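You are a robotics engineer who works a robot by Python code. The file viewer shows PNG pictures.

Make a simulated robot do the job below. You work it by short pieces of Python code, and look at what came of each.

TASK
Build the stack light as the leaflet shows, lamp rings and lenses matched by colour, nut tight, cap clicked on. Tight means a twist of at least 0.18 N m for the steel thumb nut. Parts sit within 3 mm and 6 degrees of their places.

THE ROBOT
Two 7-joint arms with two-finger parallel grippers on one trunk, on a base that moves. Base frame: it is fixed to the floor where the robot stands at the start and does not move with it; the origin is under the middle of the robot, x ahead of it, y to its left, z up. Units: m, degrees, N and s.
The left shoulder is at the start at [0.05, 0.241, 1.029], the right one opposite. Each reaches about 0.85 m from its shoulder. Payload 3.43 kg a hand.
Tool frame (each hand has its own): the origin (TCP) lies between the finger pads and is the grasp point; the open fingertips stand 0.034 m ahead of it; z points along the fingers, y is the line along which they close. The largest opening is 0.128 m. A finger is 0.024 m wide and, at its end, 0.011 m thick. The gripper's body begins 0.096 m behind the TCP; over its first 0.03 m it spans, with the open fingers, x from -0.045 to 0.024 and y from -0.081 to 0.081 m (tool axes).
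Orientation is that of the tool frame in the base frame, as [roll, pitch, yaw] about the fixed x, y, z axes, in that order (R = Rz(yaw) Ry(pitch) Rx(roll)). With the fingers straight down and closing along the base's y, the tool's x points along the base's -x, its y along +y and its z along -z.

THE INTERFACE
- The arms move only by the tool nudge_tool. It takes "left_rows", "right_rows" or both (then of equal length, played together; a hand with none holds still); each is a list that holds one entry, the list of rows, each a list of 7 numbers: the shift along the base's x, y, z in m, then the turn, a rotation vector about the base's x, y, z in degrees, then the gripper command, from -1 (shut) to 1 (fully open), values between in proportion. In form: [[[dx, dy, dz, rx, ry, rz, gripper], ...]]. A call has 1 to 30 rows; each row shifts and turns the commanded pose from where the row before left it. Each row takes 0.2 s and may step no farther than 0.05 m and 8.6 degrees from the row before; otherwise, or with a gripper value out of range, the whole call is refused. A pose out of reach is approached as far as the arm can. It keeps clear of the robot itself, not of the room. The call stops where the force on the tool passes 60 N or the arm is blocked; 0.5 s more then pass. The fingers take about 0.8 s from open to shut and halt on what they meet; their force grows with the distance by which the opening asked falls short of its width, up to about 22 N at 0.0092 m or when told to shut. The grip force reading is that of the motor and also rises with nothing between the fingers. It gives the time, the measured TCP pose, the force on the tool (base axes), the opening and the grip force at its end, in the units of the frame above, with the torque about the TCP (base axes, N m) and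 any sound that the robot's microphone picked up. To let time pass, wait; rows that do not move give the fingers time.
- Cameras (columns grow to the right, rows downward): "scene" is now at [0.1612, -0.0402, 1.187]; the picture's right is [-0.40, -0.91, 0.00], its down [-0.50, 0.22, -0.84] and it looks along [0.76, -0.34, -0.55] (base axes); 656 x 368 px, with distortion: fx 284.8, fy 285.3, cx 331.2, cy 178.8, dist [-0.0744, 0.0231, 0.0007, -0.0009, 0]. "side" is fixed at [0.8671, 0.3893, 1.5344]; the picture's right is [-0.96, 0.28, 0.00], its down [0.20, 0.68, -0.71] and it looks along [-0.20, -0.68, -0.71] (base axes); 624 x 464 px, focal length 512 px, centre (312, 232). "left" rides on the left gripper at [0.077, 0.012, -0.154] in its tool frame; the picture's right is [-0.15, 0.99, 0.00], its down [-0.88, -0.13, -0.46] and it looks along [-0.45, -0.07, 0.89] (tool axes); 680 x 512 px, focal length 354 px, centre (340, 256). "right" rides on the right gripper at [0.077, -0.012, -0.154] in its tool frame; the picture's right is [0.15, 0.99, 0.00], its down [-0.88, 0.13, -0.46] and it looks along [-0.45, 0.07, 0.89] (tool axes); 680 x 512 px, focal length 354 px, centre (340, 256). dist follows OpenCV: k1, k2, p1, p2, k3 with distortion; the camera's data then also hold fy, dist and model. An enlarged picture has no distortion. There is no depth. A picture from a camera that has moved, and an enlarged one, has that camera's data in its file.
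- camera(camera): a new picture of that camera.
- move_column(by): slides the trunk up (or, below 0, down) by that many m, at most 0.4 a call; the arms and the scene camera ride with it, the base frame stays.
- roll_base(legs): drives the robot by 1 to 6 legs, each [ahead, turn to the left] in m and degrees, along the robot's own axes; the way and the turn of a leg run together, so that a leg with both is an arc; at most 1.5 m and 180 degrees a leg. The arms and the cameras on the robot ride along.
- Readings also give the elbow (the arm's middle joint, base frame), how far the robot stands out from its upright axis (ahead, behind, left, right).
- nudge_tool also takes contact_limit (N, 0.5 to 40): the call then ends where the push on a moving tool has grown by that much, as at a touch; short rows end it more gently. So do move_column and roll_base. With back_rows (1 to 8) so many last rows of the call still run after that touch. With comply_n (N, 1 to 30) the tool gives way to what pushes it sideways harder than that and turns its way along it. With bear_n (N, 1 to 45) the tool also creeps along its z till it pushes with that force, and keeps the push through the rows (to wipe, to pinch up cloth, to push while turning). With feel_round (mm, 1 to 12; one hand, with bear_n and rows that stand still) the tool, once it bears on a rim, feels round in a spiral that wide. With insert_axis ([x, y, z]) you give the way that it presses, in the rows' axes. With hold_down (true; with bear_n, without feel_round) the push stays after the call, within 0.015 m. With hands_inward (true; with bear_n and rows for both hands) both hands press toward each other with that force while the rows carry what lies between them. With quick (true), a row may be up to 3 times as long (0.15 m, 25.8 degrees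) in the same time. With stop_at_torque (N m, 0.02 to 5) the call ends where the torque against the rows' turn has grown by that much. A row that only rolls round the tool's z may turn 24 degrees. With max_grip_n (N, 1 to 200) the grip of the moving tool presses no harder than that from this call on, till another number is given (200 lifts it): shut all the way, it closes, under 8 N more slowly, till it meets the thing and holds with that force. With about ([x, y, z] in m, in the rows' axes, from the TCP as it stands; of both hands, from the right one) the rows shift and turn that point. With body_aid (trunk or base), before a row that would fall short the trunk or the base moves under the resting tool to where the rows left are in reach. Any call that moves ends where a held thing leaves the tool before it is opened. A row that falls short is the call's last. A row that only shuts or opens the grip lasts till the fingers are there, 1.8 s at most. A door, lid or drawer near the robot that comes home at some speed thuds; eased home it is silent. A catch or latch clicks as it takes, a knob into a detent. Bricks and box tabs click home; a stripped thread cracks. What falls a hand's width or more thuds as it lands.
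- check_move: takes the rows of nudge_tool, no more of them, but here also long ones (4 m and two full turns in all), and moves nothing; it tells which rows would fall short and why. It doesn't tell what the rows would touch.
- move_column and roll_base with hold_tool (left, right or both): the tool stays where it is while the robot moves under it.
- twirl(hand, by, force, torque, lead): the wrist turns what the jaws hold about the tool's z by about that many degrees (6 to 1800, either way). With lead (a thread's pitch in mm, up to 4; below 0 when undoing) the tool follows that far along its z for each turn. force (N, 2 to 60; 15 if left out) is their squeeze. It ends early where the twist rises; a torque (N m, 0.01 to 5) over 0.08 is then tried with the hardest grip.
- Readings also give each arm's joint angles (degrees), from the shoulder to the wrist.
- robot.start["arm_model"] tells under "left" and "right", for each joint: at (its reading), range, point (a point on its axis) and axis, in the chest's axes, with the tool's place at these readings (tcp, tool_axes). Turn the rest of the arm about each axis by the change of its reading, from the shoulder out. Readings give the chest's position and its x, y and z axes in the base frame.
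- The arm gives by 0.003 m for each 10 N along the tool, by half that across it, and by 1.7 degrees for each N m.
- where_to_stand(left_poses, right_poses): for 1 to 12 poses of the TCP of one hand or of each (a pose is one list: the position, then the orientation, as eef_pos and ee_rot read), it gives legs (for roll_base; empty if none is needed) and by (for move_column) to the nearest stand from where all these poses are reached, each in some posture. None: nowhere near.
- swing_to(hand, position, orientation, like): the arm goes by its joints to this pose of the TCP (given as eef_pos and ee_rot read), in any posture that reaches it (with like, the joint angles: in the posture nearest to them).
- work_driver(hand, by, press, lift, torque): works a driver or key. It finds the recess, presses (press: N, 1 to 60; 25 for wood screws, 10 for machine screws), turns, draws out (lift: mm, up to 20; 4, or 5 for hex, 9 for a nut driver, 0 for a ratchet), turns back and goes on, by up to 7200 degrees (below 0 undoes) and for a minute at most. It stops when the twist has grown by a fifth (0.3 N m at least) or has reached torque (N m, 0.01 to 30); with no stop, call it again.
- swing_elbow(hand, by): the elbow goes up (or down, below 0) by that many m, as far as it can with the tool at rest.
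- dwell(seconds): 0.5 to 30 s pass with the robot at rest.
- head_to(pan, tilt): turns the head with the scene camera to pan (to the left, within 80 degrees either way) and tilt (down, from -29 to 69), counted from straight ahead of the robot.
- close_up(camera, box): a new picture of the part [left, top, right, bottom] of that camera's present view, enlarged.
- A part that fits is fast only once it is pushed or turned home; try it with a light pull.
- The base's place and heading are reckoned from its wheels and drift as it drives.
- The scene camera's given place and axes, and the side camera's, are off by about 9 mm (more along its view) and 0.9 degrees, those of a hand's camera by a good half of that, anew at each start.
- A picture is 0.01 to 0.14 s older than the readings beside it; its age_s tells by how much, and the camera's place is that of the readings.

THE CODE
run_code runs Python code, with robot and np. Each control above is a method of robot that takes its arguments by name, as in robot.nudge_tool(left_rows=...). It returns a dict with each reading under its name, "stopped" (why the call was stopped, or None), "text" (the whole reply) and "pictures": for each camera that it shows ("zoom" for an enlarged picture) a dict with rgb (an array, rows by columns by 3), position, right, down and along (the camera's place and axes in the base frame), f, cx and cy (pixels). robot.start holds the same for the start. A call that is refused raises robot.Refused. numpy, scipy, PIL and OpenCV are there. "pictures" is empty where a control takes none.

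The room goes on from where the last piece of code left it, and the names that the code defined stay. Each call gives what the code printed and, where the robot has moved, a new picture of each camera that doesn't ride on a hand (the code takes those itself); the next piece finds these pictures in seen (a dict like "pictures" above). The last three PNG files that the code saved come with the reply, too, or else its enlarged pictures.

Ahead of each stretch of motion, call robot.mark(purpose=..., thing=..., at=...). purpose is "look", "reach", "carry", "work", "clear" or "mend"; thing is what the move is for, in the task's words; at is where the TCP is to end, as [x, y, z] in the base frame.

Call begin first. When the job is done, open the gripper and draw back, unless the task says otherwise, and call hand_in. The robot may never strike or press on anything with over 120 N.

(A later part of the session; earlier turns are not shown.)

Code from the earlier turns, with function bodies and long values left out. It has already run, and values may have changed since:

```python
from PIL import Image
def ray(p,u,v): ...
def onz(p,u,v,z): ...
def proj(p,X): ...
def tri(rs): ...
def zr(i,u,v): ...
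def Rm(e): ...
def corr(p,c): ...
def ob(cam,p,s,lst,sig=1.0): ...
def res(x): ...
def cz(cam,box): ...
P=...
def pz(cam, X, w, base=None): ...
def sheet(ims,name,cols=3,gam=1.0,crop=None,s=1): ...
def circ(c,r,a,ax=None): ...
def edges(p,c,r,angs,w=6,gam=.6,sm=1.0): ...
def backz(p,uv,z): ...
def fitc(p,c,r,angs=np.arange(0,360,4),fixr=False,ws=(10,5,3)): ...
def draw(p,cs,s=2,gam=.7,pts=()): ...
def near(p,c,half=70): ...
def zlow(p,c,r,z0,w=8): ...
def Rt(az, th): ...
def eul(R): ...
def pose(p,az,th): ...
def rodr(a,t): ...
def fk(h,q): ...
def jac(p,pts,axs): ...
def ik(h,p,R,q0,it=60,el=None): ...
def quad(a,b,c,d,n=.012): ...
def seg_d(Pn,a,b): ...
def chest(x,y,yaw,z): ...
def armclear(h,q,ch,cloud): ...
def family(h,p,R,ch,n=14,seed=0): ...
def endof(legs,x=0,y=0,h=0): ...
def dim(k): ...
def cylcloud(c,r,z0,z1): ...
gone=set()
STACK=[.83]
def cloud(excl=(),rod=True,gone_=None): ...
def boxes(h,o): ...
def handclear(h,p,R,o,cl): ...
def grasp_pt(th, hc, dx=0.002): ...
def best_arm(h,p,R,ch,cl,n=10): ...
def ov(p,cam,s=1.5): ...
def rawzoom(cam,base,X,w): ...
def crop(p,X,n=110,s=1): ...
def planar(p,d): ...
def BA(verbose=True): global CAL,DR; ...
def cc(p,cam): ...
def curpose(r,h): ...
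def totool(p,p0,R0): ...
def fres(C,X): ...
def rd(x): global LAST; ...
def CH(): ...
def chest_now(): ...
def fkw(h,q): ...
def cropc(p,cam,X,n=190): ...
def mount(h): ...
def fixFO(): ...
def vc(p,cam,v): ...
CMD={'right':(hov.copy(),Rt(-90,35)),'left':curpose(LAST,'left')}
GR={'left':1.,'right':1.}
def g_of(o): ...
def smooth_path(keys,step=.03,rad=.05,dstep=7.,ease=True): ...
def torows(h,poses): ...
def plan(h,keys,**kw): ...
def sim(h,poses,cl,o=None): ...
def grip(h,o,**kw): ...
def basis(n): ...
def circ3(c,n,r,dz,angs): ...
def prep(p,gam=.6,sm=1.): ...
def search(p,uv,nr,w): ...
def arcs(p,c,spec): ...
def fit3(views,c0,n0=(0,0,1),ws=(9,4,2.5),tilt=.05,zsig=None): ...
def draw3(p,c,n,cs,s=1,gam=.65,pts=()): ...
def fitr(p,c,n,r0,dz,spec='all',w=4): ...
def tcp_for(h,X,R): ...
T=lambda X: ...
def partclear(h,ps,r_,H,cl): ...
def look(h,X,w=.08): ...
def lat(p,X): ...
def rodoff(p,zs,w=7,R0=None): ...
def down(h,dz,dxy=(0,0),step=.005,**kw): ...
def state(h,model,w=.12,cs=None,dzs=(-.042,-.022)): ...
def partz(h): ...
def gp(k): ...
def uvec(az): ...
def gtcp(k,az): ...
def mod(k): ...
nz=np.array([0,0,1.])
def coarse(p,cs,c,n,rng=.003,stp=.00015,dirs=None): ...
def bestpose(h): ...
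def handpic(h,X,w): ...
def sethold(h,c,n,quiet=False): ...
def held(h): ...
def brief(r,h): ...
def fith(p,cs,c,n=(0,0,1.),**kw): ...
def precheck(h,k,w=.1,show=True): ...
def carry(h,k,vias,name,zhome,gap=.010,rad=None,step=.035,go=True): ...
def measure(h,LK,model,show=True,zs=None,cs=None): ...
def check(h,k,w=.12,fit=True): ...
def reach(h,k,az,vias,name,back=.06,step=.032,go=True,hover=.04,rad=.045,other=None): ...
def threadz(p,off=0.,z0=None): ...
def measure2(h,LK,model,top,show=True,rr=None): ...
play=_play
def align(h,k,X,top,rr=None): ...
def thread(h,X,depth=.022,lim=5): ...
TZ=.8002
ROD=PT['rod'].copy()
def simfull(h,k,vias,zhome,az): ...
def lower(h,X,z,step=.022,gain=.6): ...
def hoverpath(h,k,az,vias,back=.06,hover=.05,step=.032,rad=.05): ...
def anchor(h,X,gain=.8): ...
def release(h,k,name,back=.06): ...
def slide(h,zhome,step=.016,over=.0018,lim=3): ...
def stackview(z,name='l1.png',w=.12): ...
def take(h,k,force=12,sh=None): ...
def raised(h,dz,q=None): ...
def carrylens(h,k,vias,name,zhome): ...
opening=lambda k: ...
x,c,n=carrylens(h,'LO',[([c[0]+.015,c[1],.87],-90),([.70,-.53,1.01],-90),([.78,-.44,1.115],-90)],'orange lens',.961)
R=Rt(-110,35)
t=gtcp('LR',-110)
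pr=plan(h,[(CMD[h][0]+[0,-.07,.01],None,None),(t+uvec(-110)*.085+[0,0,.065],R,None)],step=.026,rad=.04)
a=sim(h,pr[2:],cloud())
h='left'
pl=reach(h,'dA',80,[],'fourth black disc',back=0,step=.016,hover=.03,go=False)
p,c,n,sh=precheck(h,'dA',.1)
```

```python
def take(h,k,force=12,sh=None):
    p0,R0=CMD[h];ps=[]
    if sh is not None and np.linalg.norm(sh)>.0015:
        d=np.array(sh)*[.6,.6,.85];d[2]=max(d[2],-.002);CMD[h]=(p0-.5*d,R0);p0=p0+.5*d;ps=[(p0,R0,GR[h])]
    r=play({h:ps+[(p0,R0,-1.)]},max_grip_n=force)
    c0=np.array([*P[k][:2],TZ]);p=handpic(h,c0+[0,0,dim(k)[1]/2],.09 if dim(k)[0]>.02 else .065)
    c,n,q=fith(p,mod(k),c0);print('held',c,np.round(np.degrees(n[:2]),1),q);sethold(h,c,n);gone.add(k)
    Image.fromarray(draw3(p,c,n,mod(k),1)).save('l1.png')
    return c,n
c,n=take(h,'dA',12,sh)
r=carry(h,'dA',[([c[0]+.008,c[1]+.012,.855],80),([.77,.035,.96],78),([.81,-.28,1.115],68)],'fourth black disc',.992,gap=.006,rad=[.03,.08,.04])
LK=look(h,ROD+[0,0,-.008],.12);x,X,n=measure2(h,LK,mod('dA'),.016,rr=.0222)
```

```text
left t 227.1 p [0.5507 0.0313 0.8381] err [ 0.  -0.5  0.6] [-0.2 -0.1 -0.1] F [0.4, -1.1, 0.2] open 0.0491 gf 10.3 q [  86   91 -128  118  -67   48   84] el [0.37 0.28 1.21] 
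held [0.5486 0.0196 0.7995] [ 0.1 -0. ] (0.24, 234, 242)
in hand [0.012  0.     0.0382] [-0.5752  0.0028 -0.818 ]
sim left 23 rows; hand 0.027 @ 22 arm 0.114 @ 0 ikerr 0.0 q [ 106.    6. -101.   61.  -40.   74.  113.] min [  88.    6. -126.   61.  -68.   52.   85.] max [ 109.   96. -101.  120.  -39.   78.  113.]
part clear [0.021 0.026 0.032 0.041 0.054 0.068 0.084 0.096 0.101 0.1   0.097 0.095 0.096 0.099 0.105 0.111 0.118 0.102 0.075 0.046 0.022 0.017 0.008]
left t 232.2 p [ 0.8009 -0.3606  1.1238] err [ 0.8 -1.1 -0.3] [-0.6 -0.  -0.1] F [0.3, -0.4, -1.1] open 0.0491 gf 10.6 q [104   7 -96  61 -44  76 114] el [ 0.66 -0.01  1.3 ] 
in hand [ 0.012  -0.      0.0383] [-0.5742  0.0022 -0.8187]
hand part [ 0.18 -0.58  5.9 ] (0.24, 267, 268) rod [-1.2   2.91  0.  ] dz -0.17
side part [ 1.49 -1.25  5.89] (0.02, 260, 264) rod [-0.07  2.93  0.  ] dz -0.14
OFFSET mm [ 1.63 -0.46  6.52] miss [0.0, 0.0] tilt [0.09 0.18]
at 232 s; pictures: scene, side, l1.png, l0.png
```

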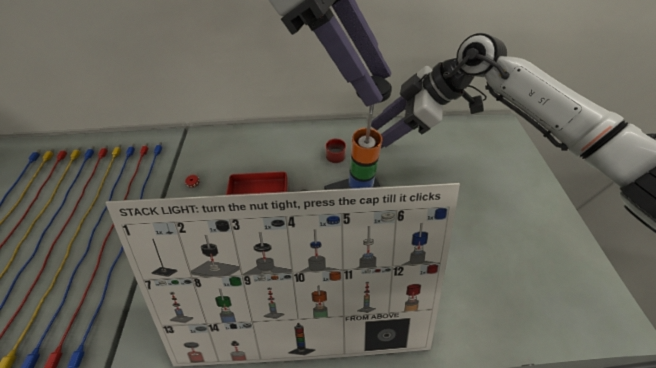

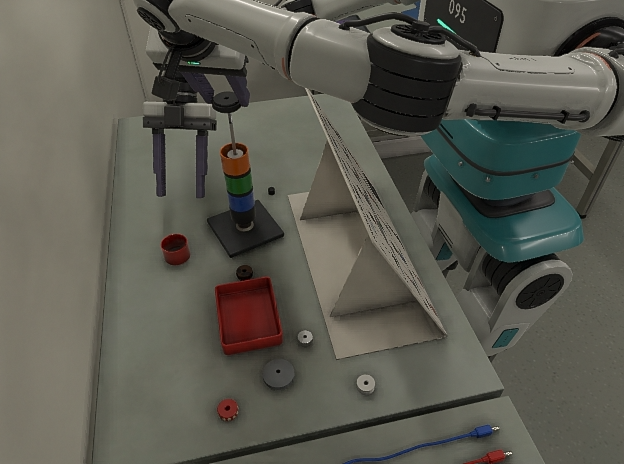

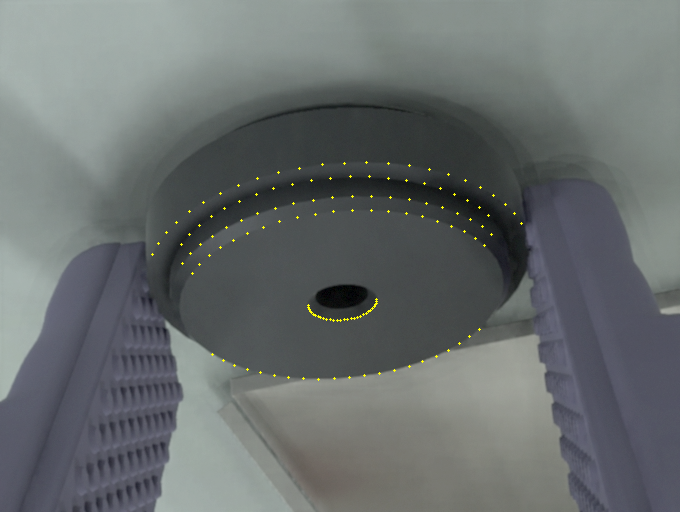

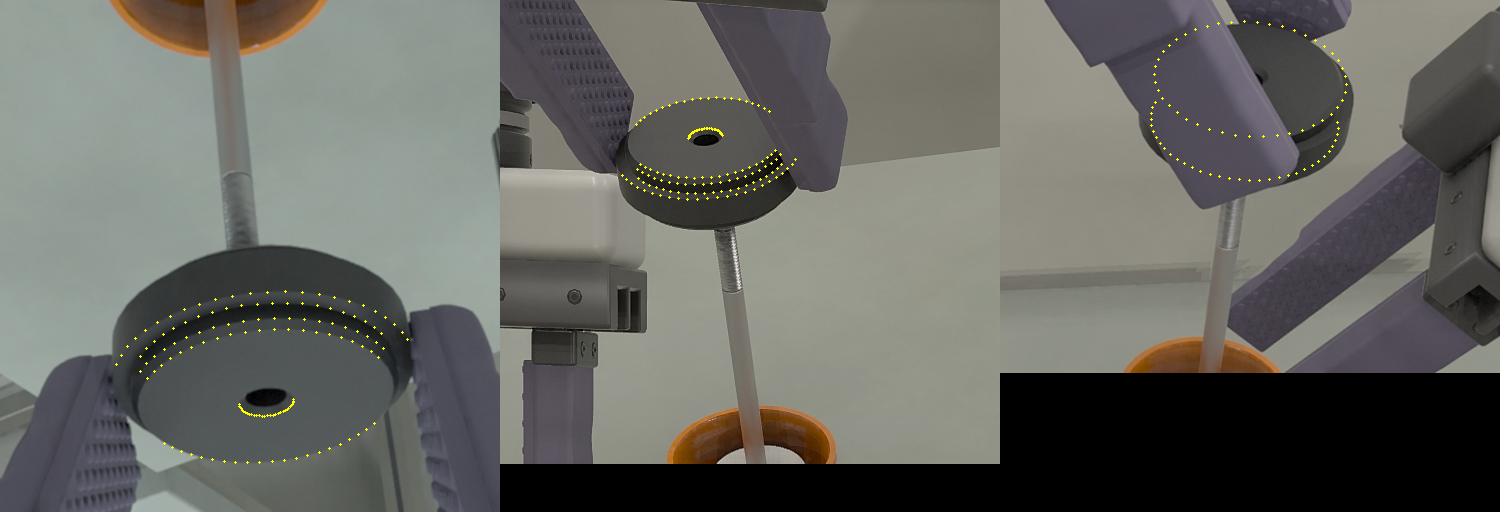

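```python
X=align(h,'dA',X,.016,rr=.0222)
r=thread(h,X)
if not r['stopped']:
    r=slide(h,.9925)
LK=check(h,'dA')
```

```text
left t 232.9 p [ 0.8009 -0.358   1.1203] err [ 0.7  1.4 -1. ] [-0.5 -0.1 -0.2] F [-0.9, -0.3, -0.3] open 0.0491 gf 11.0 q [104   7 -97  62 -44  76 115] el [ 0.66 -0.    1.3 ] 
in hand [0.012  0.     0.0383] [-0.5743  0.0019 -0.8187]
hand part [0.26 0.27 2.93] (0.25, 267, 271) rod [0.05 2.95 0.  ] dz 0.02
side part [0.31 0.9  2.91] (0.04, 262, 264) rod [-0.07  2.93  0.  ] dz -0.14
OFFSET mm [0.33 0.49 2.94] miss [0.0001, 0.0001] tilt [0.01 0.16]
left t 234.5 p [ 0.799  -0.3598  1.0965] err [-1.2 -0.4  0.4] [-0.  -0.1 -0. ] F [0.3, 0.4, -0.1] open 0.0491 gf 10.5 q [102   7 -98  63 -46  74 114] el [ 0.66 -0.01  1.29] 
left t 236.0 p [ 0.7989 -0.3577  1.0365] err [-1.3  1.7 -0.6] [-0.3 -0.1 -0.1] F [1.4, -2.1, 1.3] open 0.0491 gf 10.0 q [  96    8 -100   65  -48   68  112] el [0.67 0.   1.26] 
left t 237.4 p [ 0.7999 -0.3602  1.0324] err [-0.3 -0.8  0. ] [-0.1 -0.1 -0.1] F [0.5, -0.3, 1.3] open 0.0491 gf 10.7 q [  96    8 -100   64  -48   68  112] el [ 0.67 -0.    1.25] STOP stopped in row 4 (left hand): the force on the tool changed by as much as was asked; the c
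part at [ 0.795  -0.3707  0.9942] home 0.9925
check [ 0.7949 -0.3707  0.9941] [ 0.  -0.2] (0.24, 228, 236)
at 237 s; pictures: scene, side, l0.png
```

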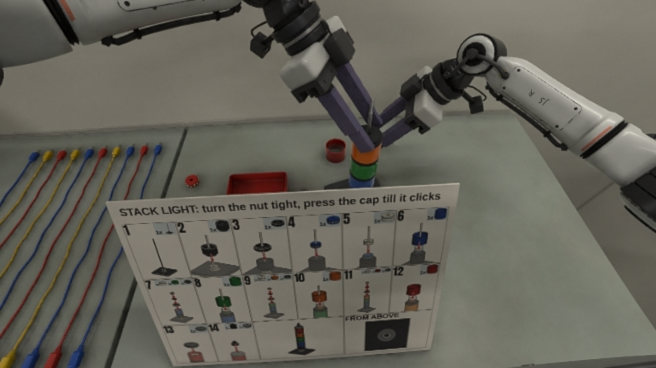

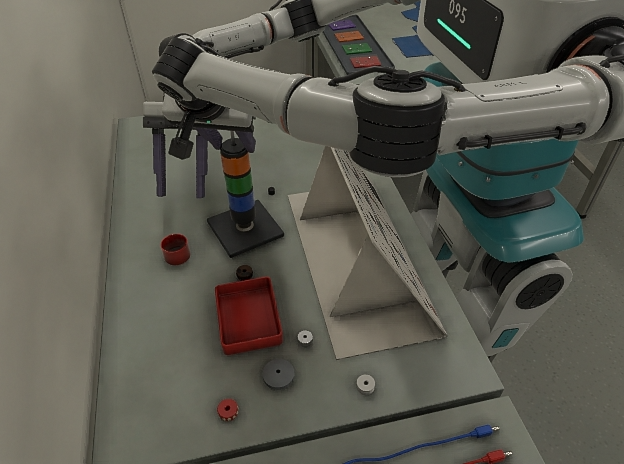

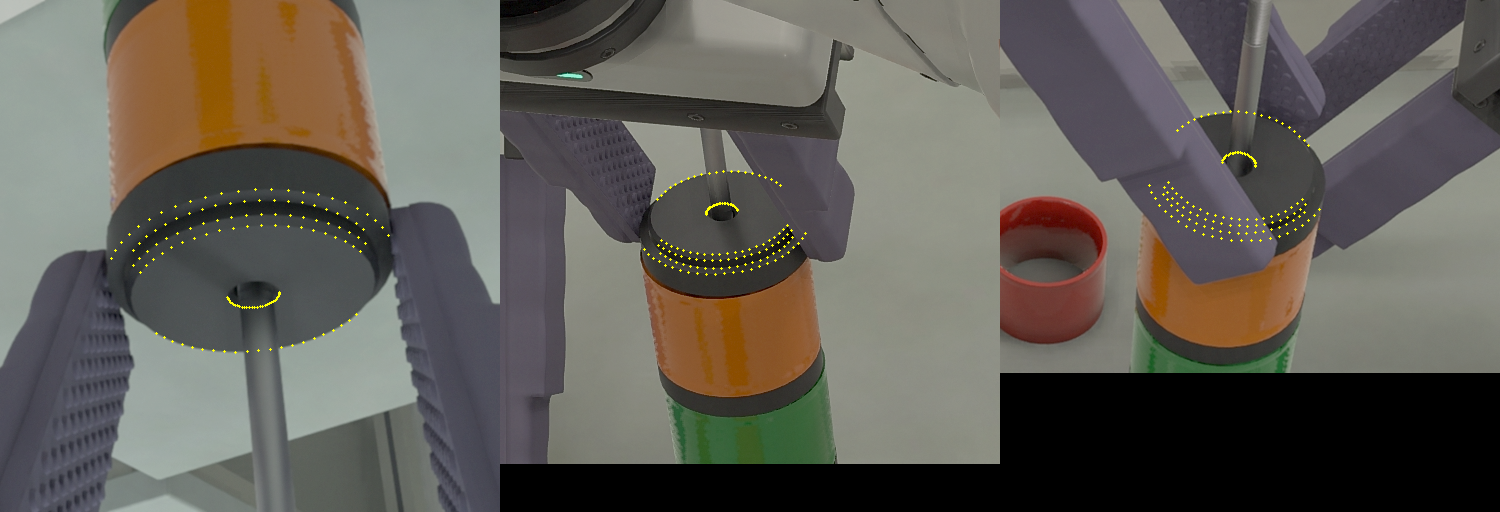

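```python
STACK[0]=1.009
r=release('left','dA','fourth black disc')
r=reach(h,'rR',102,[([.87,-.05,.92],95)],'red lamp ring',step=.03,hover=.04)
p,c,n,sh=precheck(h,'rR',.08)
a,b=stackview(.985);c_=coarse(a,mod('d'),np.array([ROD[0],ROD[1],.992]),nz);print('disc from the side',c_-[ROD[0],ROD[1],0])
```

```text
left t 238.2 p [ 0.8    -0.3601  1.0324] err [-0.2 -0.7  0. ] [-0.1 -0.1 -0.1] F [-0.12, 0.18, 0.4] open 0.0661 gf 0.0 q [  96    8 -100   64  -48   68  112] el [ 0.67 -0.    1.25] 
sim left 16 rows; hand 0.034 @ 15 arm 0.138 @ 4 ikerr 0.0 q [  75.   43. -103.   52.  -45.   58.   91.] min [  75.   15. -105.   52.  -51.   58.   91.] max [  96.   48. -100.   75.  -45.   73.  109.]
left t 242.4 p [0.8885 0.0185 0.8374] err [ 0.  -1.5  0.7] [ 0.1 -0.4 -0.2] F [0.0, -0.2, 0.2] open 0.0441 gf 0.2 q [  73   43 -100   52  -47   58   91] el [0.58 0.17 1.15] 
rR seen [0.8916 0.0095 0.7999] (0.24, 190, 190) in tool [0.0127 0.0009 0.0363] want [0.011  0.     0.0369] shift [ 0.5  1.9 -0.5]
disc from the side [-0.0002  0.      0.9937]
at 242 s; pictures: scene, side, l0.png, l1.png
```

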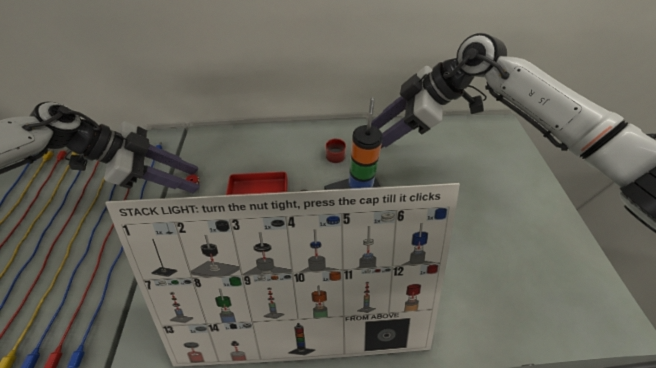

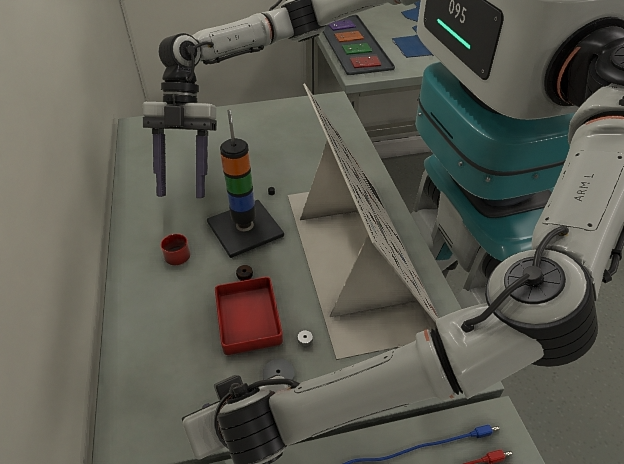

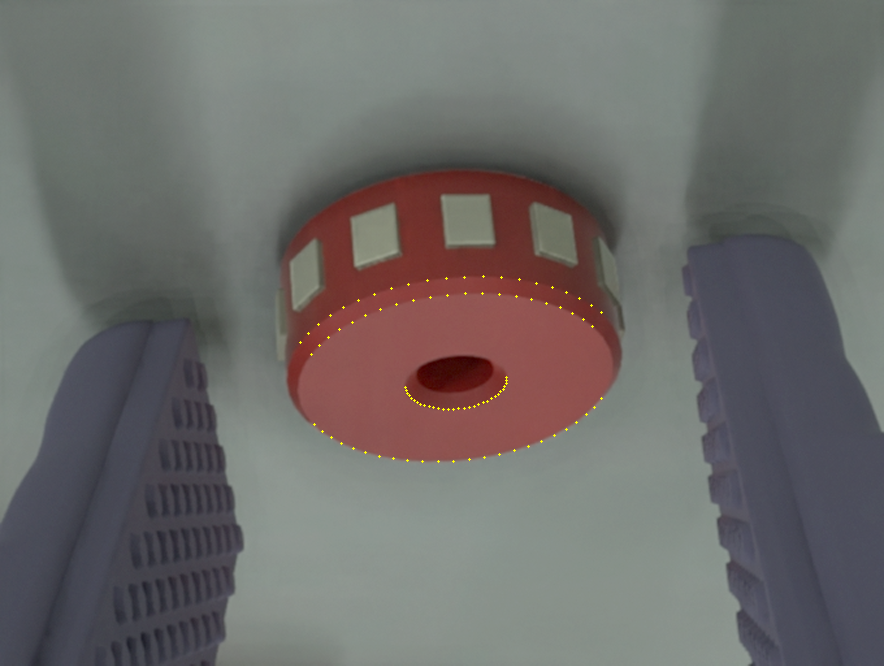

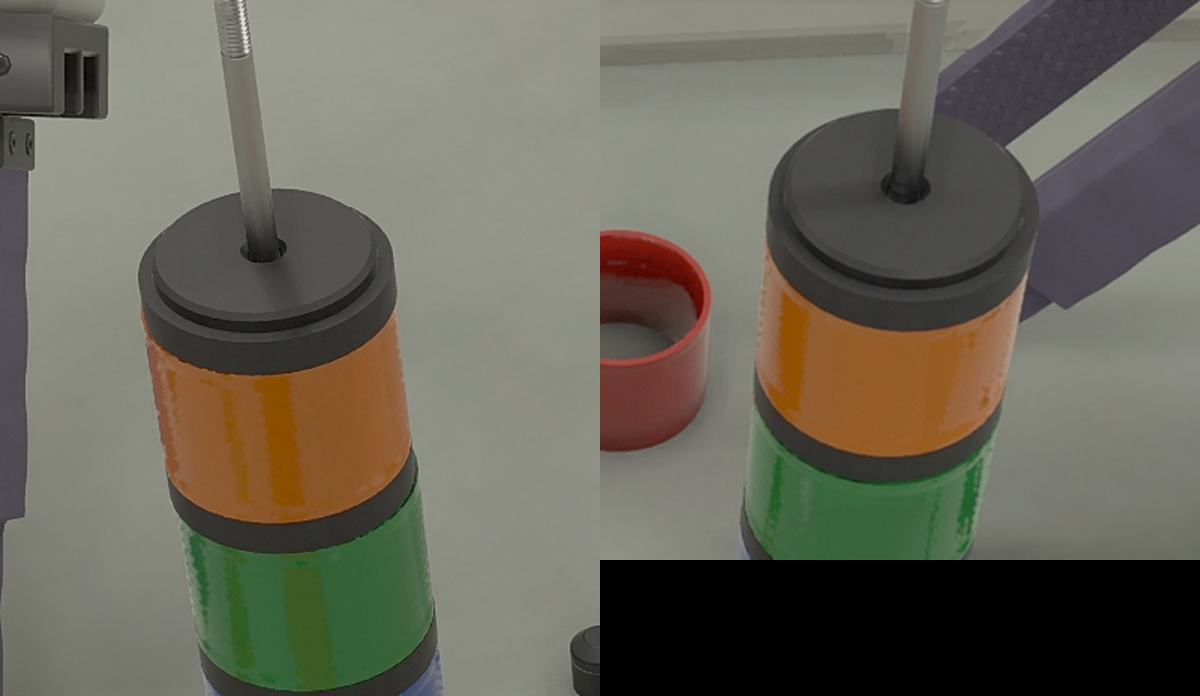

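```python
c,n=take(h,'rR',10,sh)
r=carry(h,'rR',[([c[0]-.003,c[1]-.005,.875],100),([.82,-.29,1.115],68)],'red lamp ring',1.0095,gap=.006)
LK=look(h,ROD+[0,0,-.008],.11);x,X,n=measure2(h,LK,mod('rR'),.013,rr=.015)
```

```text
left t 244.0 p [0.8893 0.0218 0.836 ] err [ 0.7  1.2 -0.5] [ 0.1 -0.4 -0.2] F [-0.7, 0.3, 0.1] open 0.028 gf 8.5 q [  73   43 -100   51  -47   59   90] el [0.59 0.17 1.15] 
held [0.8914 0.0092 0.7994] [0.3 0. ] (0.24, 189, 189)
in hand [ 0.0114 -0.      0.0371] [-0.5741  0.0082 -0.8187]
sim left 18 rows; hand 0.019 @ 17 arm 0.154 @ 0 ikerr 0.0 q [103.   7. -95.  61. -46.  77. 116.] min [  76.    7. -102.   54.  -52.   59.   93.] max [105.  48. -94.  75. -45.  81. 116.]
part clear [0.053 0.061 0.076 0.085 0.096 0.115 0.136 0.156 0.177 0.157 0.135 0.119 0.104 0.08  0.053 0.025 0.017 0.008]
left t 248.0 p [ 0.7994 -0.3595  1.1218] err [-0.7  0.1 -1.1] [-0.6 -0.3  0.1] F [-0.7, -0.5, -0.4] open 0.028 gf 8.3 q [104   7 -96  62 -44  76 115] el [ 0.66 -0.01  1.3 ] 
in hand [0.0113 0.     0.0372] [-0.5736  0.006  -0.8191]
hand part [-0.06 -0.23  5.72] (0.24, 187, 189) rod [-0.13  2.91  0.  ] dz 0.69
side part [0.23 1.26 5.72] (0.03, 165, 166) rod [-0.07  2.93  0.  ] dz -0.11
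OFFSET mm [ 0.17 -0.08  5.12] miss [0.0, 0.0] tilt [0.14 0.16]
at 248 s; pictures: scene, side, l1.png, l0.png
```

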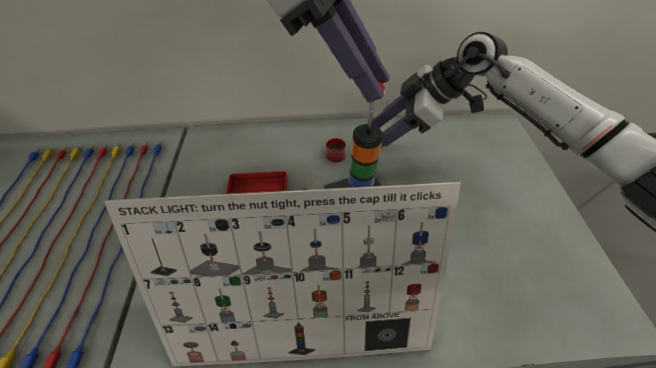

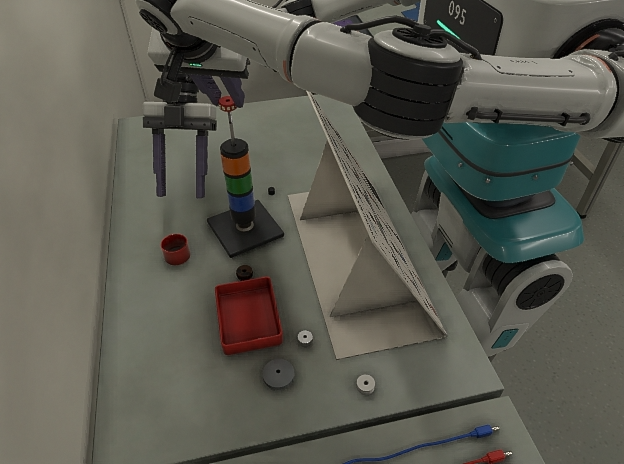

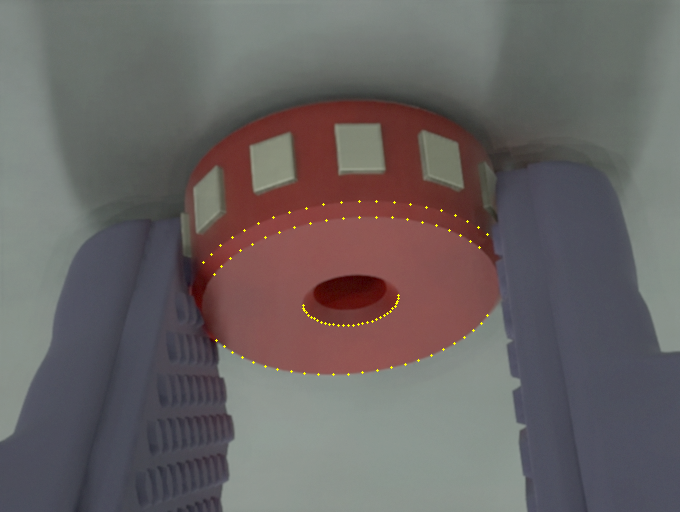

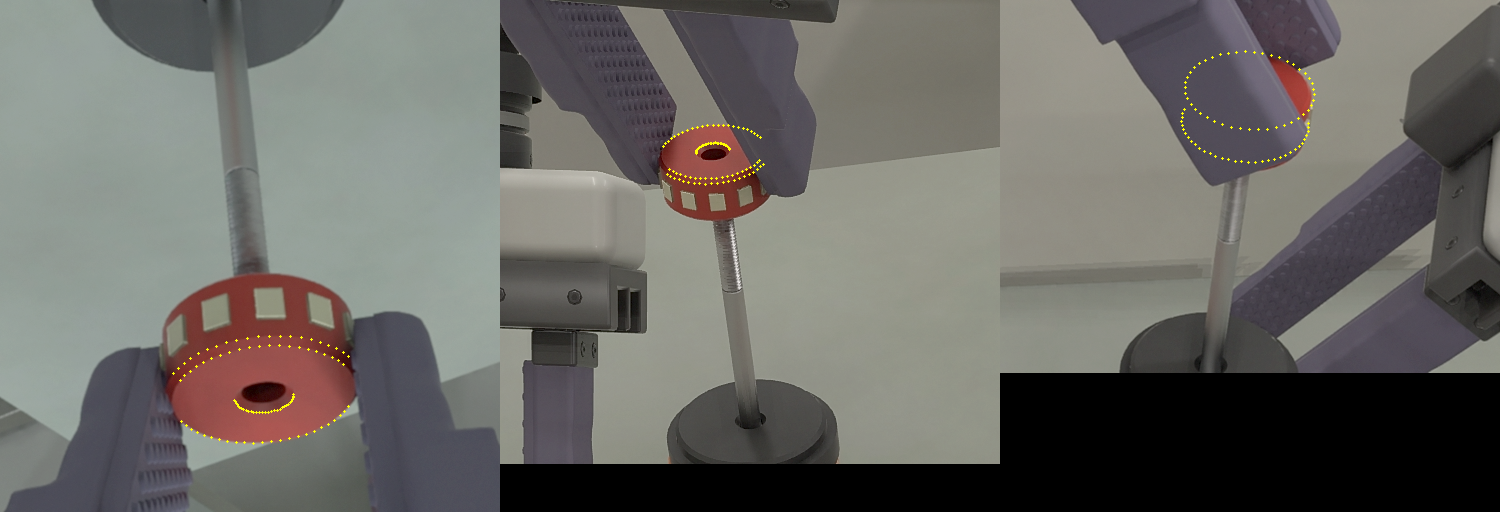

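```python
r=thread(h,X)
if not r['stopped']:
    r=slide(h,1.0097)
LK=check(h,'rR')
```

```text
left t 249.9 p [ 0.7993 -0.3594  1.0957] err [-0.8  0.1  0.8] [-0.  -0.3 -0. ] F [-0.9, 0.3, -0.2] open 0.0275 gf 9.9 q [102   8 -98  63 -46  74 114] el [ 0.67 -0.    1.28] 
left t 251.2 p [ 0.7993 -0.3581  1.0526] err [-0.8  1.4 -0.3] [-0.  -0.3 -0.1] F [1.5, -0.5, 0.7] open 0.0275 gf 10.0 q [ 98   8 -99  65 -48  70 113] el [ 0.67 -0.    1.26] 
left t 252.9 p [ 0.8005 -0.3594  1.0452] err [0.4 0.1 0. ] [-0.  -0.3 -0.1] F [-0.4, 0.2, 0.6] open 0.0275 gf 10.0 q [  97    8 -100   64  -48   69  112] el [ 0.67 -0.    1.26] STOP stopped in row 4 (left hand): the force on the tool changed by as much as was asked; the c
part at [ 0.7952 -0.3704  1.0083] home 1.0097
check [ 0.7948 -0.3711  1.0083] [ 0.4 -0.3] (0.24, 159, 166)
at 253 s; pictures: scene, side, l0.png
```

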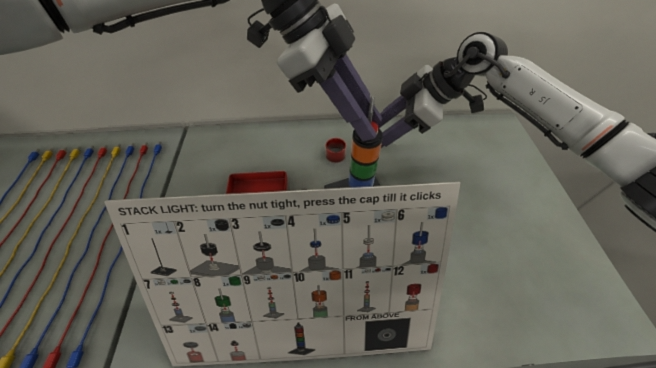

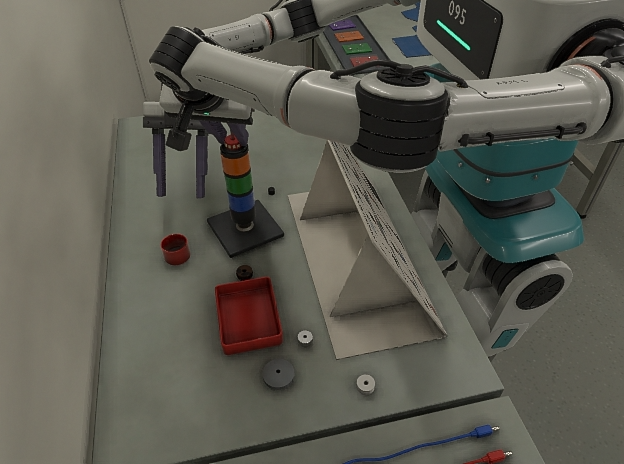

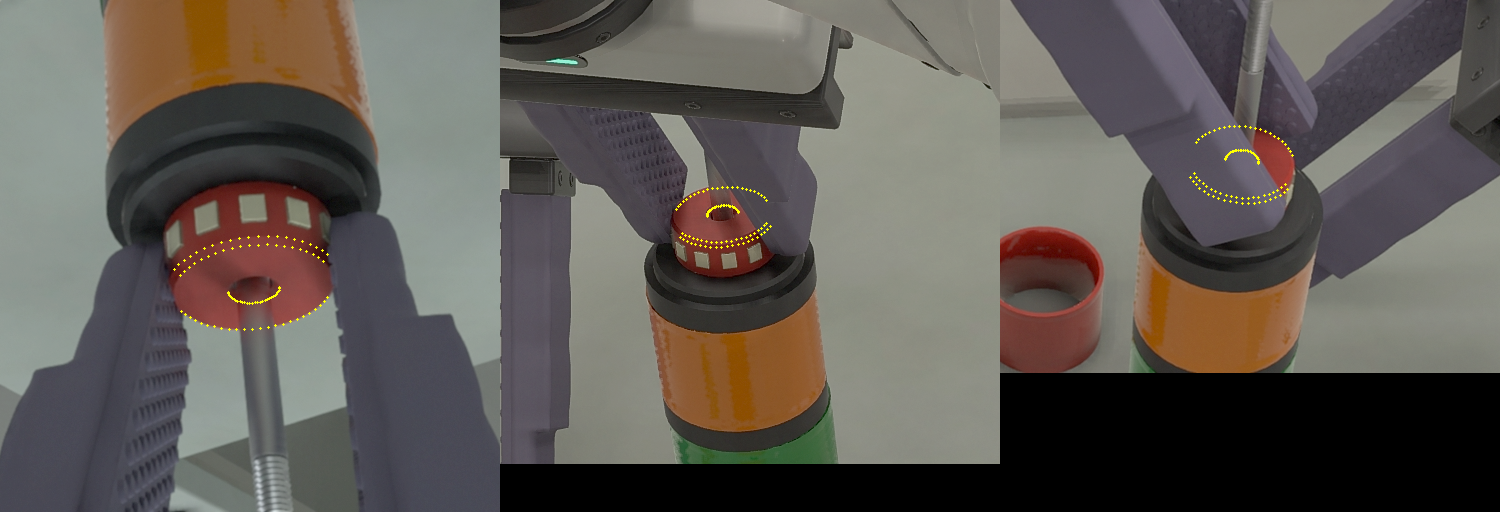

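```python
STACK[0]=1.023
r=release('left','rR','red lamp ring')
r=reach(h,'sA',82,[([.80,-.08,.95],75),([.72,.035,.875],82)],'fourth white spacer',step=.03,hover=.035)
p,c,n,sh=precheck(h,'sA',.08)
```

```text
left t 253.7 p [ 0.8004 -0.3594  1.0451] err [ 0.3  0.1 -0.1] [-0.  -0.3 -0.1] F [0.21, -0.11, 0.28] open 0.0446 gf 0.1 q [  97    8 -100   64  -48   69  112] el [ 0.67 -0.    1.26] 
sim left 18 rows; hand 0.035 @ 0 arm 0.108 @ 10 ikerr 0.0 q [  78.   72. -112.   96.  -55.   54.   83.] min [  78.   16. -112.   65.  -56.   54.   83.] max [ 97.  75. -99.  98. -47.  74. 107.]
left t 258.7 p [0.6827 0.0391 0.838 ] err [1.9 1.4 1.3] [-0.3 -0.3 -0.2] F [0.1, -1.3, -0.4] open 0.0413 gf 0.0 q [  76   72 -109   95  -56   54   82] el [0.46 0.26 1.19] 
sA seen [0.678  0.0259 0.7991] (0.24, 90, 90) in tool [ 0.0116 -0.0017  0.0383] want [0.011  0.     0.0369] shift [-1.8 -0.1 -1.5]
at 259 s; pictures: scene, side, l0.png
```

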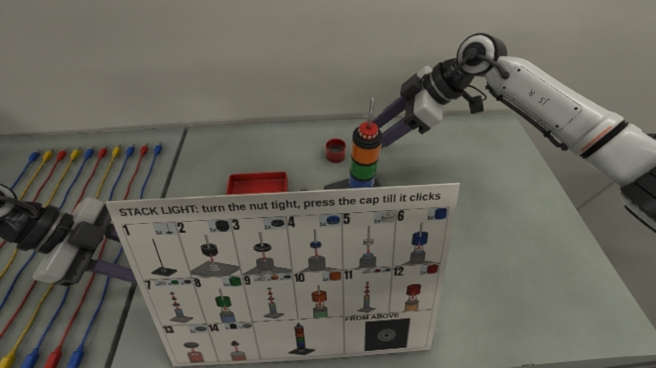

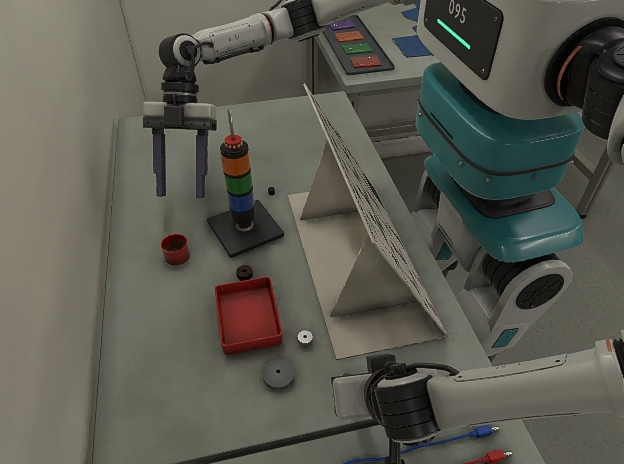

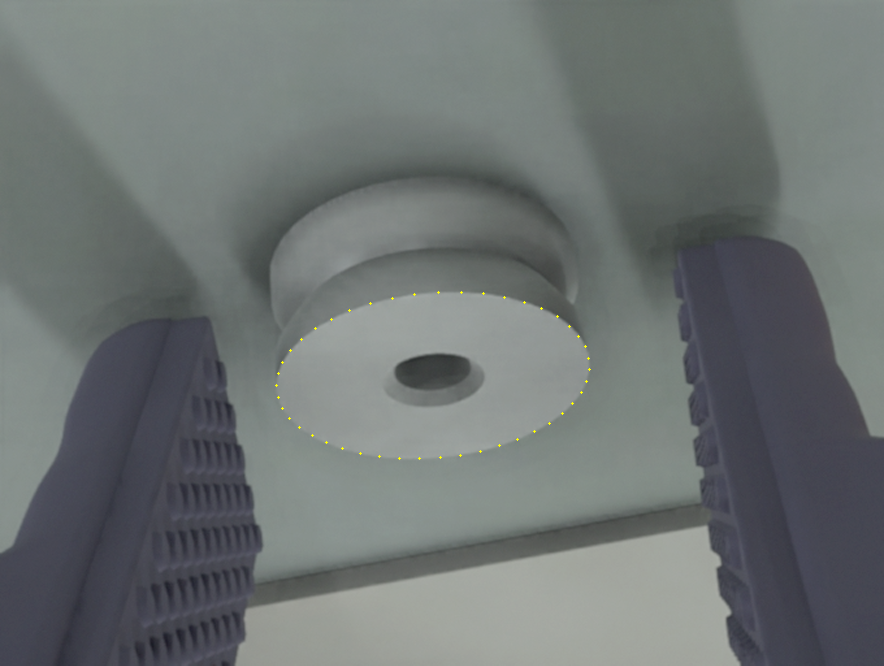

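```python
c,n=take(h,'sA',10,sh)
r=carry(h,'sA',[([c[0]+.01,c[1]+.005,.865],82),([.78,-.01,.96],76),([.805,-.29,1.115],67)],'fourth white spacer',1.0227,gap=.006,rad=[.03,.08,.04])
LK=look(h,ROD+[0,0,-.008],.11);x,X,n=measure2(h,LK,mod('sA'),.012)
```

```text
left t 260.2 p [0.6805 0.0387 0.8359] err [ 0.2  1.  -0.2] [-0.2 -0.3 -0.1] F [0.0, 0.2, 1.1] open 0.0259 gf 8.2 q [  75   72 -109   95  -56   54   82] el [0.46 0.26 1.19] 
held [0.6786 0.0254 0.7991] [ 0.2 -0.1] (0.19, 76, 82)
in hand [ 0.0109 -0.0001  0.0376] [-0.5759  0.0065 -0.8175]
sim left 19 rows; hand 0.018 @ 18 arm 0.118 @ 3 ikerr 0.0 q [102.   7. -94.  61. -47.  77. 116.] min [  78.    7. -109.   61.  -57.   57.   84.] max [105.  75. -94.  98. -46.  81. 116.]
part clear [0.096 0.098 0.098 0.101 0.114 0.12  0.119 0.117 0.114 0.113 0.115 0.119 0.124 0.11  0.086 0.057 0.027 0.017 0.008]
left t 264.4 p [ 0.7991 -0.3593  1.1238] err [-1.3 -0.3  0.9] [-0.4 -0.2  0.1] F [0.7, 0.9, 0.1] open 0.0255 gf 10.5 q [104   7 -95  62 -45  77 116] el [ 0.66 -0.    1.29] 
in hand [0.0109 0.0001 0.0367] [-0.577   0.0068 -0.8167]
hand part [0.01 0.23 7.  ] (0.14, 66, 75) rod [0.3  2.94 0.  ] dz -1.93
side part [-1.01 -1.91  7.  ] (0.04, 51, 56) rod [-0.07  2.93  0.  ] dz -0.11
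OFFSET mm [-0.86 -0.66  8.01] miss [0.0002, 0.0002] tilt [ 0.16 -0.18]
at 264 s; pictures: scene, side, l1.png, l0.png
```

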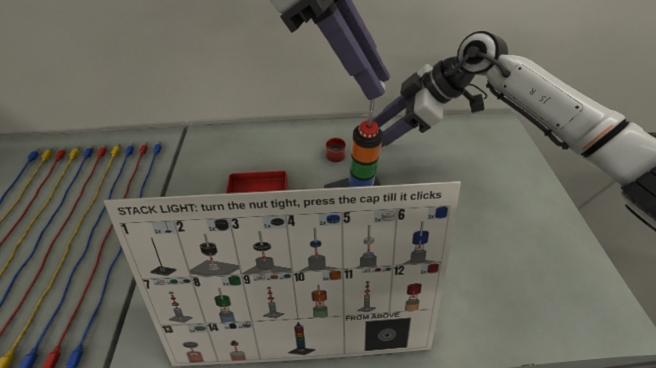

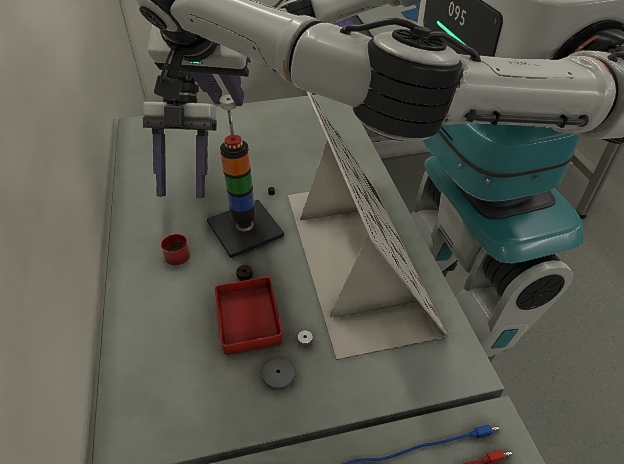

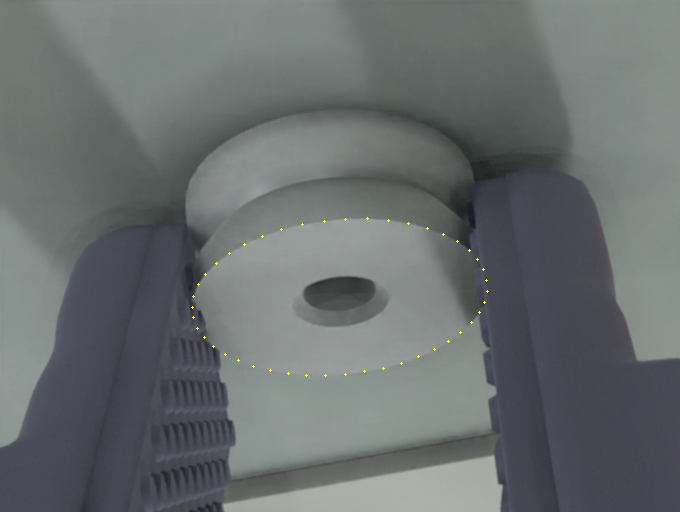

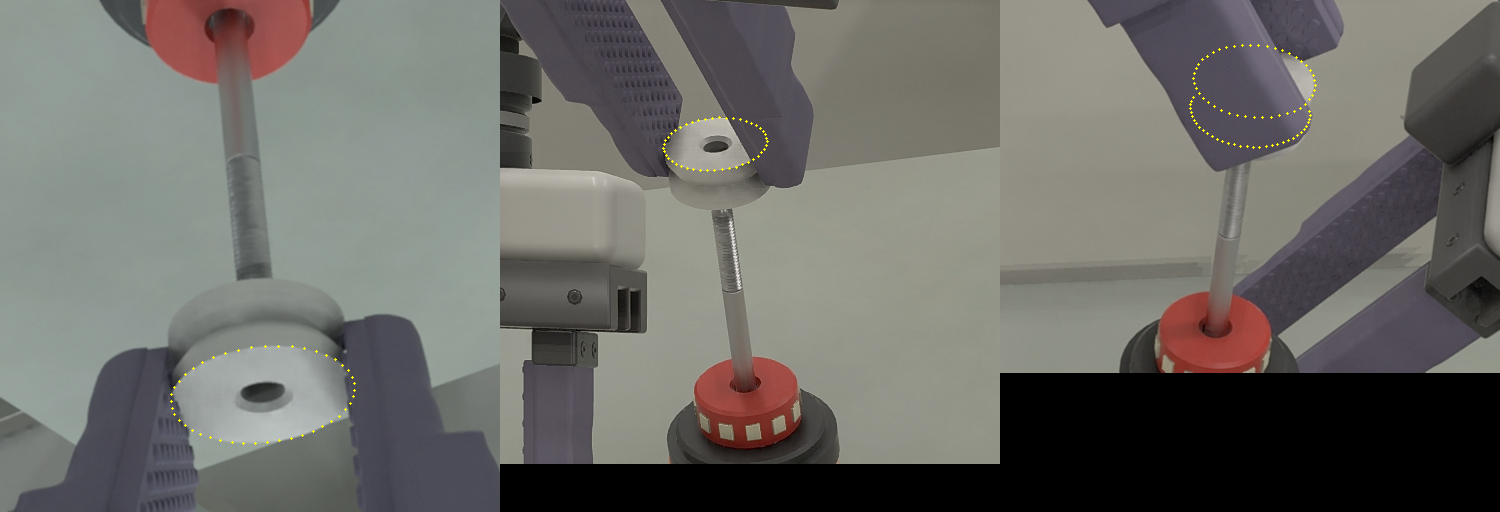

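```python
r=thread(h,X)
if not r['stopped']:
    r=slide(h,1.0227)
LK=check(h,'sA')
```

```text
left t 266.3 p [ 0.7996 -0.3585  1.0947] err [-0.5  0.9  0.5] [-0.4 -0.2  0.1] F [-0.3, -0.4, -0.6] open 0.0255 gf 10.0 q [101   8 -96  63 -47  74 115] el [ 0.66 -0.    1.28] 
left t 267.3 p [ 0.8    -0.359   1.0663] err [-0.1  0.4  1. ] [-0.3 -0.   0.1] F [0.0, 0.9, 0.5] open 0.0255 gf 10.8 q [ 98   8 -98  64 -48  71 114] el [ 0.67 -0.    1.26] 
left t 268.9 p [ 0.8007 -0.358   1.0581] err [0.6 1.4 0. ] [-0.3 -0.2  0. ] F [-1.0, -0.3, 0.5] open 0.0255 gf 10.3 q [ 98   8 -98  64 -48  71 114] el [ 0.67 -0.    1.27] STOP stopped in row 4 (left hand): the force on the tool changed by as much as was asked; the c
part at [ 0.7953 -0.3701  1.0218] home 1.0227
check [ 0.7941 -0.3721  1.0205] [0.4 0.2] (0.25, 68, 75)
at 269 s; pictures: scene, side, l0.png
```

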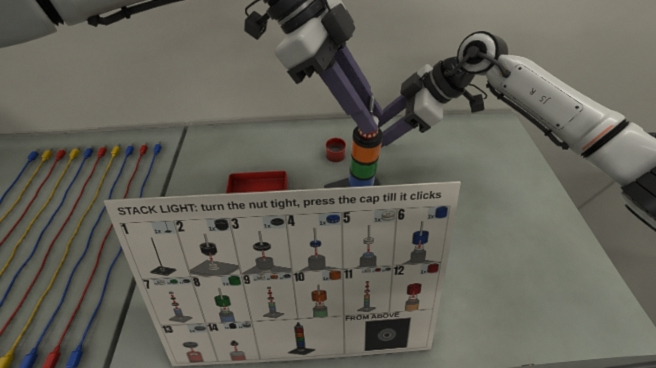

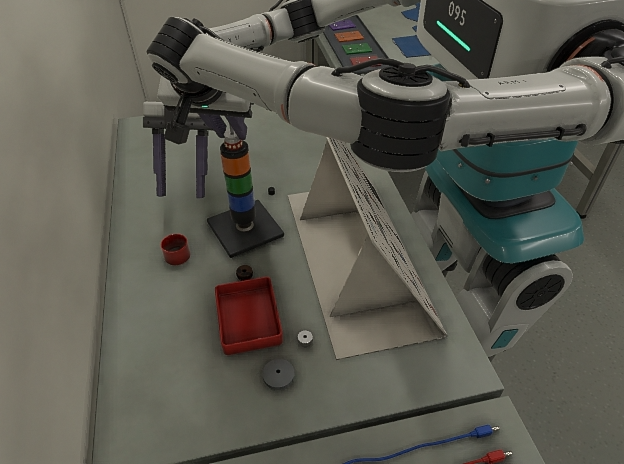

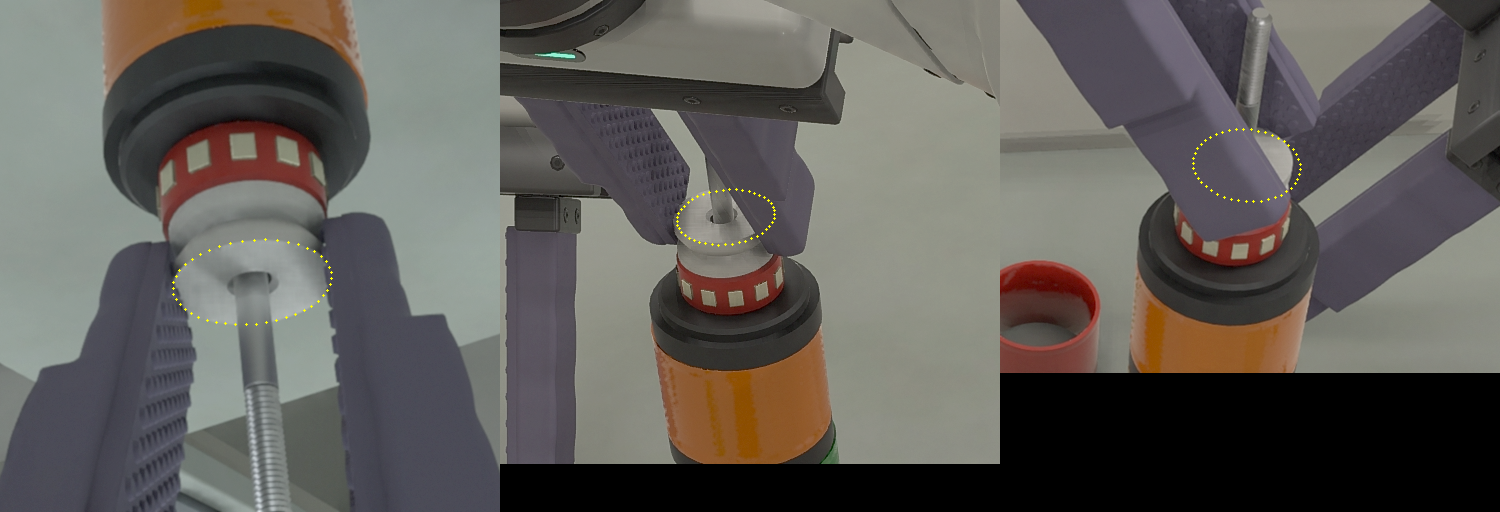

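```python
STACK[0]=1.035
r=release('left','sA','fourth white spacer')
pl=hoverpath('left','lid',80,[([.81,-.12,.95],75)],hover=.055,step=.028)
h='right';pr=reach(h,'LR',-106,[],'red lens',back=0,step=.018,hover=.052,go=False)
robot.mark(purpose='reach',thing='red lens (right hand) and grey lid (left hand)',at=gtcp('LR',-106).tolist())
r=play({'left':pl,'right':[(CMD[h][0],CMD[h][1],GR[h])]*max(0,len(pl)-len(pr))+pr})
p,c,n,sh=precheck(h,'LR',.1)
```

```text
left t 269.7 p [ 0.801  -0.3579  1.058 ] err [ 0.9  1.5 -0.1] [-0.3 -0.2  0. ] F [-0.61, 0.09, 0.06] open 0.0404 gf 0.0 q [ 98   8 -98  64 -48  71 113] el [ 0.67 -0.    1.27] 
sim left 15 rows; hand 0.028 @ 0 arm 0.122 @ 10 ikerr 0.0001 q [  82.   52. -103.   73.  -52.   67.   87.] min [  82.   14. -103.   63.  -52.   67.   87.] max [ 98.  52. -97.  80. -48.  76. 108.]
sim right 9 rows; hand 0.017 @ 3 arm 0.06 @ 8 ikerr 0.0001 q [ 56.  20. -56.  55. -99.  64. 126.] min [ 55.  20. -56.  55. -99.  64. 126.] max [ 59.  36. -53.  75. -97.  70. 135.]
left t 273.6 p [ 0.8087 -0.0103  0.8926] err [ 0.9  1.1 -0.8] [-0.3 -0.1 -0.1] F [0.1, -0.4, 0.3] open 0.0664 gf 0.1 q [  80   52 -101   73  -52   68   87] el [0.56 0.2  1.19] 
right t 273.6 p [ 0.9293 -0.3492  0.8442] err [-2.1  0.7 -0.7] [ 0.3  0.3 -0.2] F [0.6, 0.2, 0.2] open 0.0659 gf 0.1 q [ 56  21 -57  56 -99  64 126] el [ 0.62 -0.61  1.07] 
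LR seen [ 0.9368 -0.3355  0.7996] (0.24, 134, 135) in tool [ 0.0135 -0.002   0.0457] want [0.0145 0.     0.0445] shift [ 2.3  0.9 -0.4]
at 274 s; pictures: scene, side, l0.png
```

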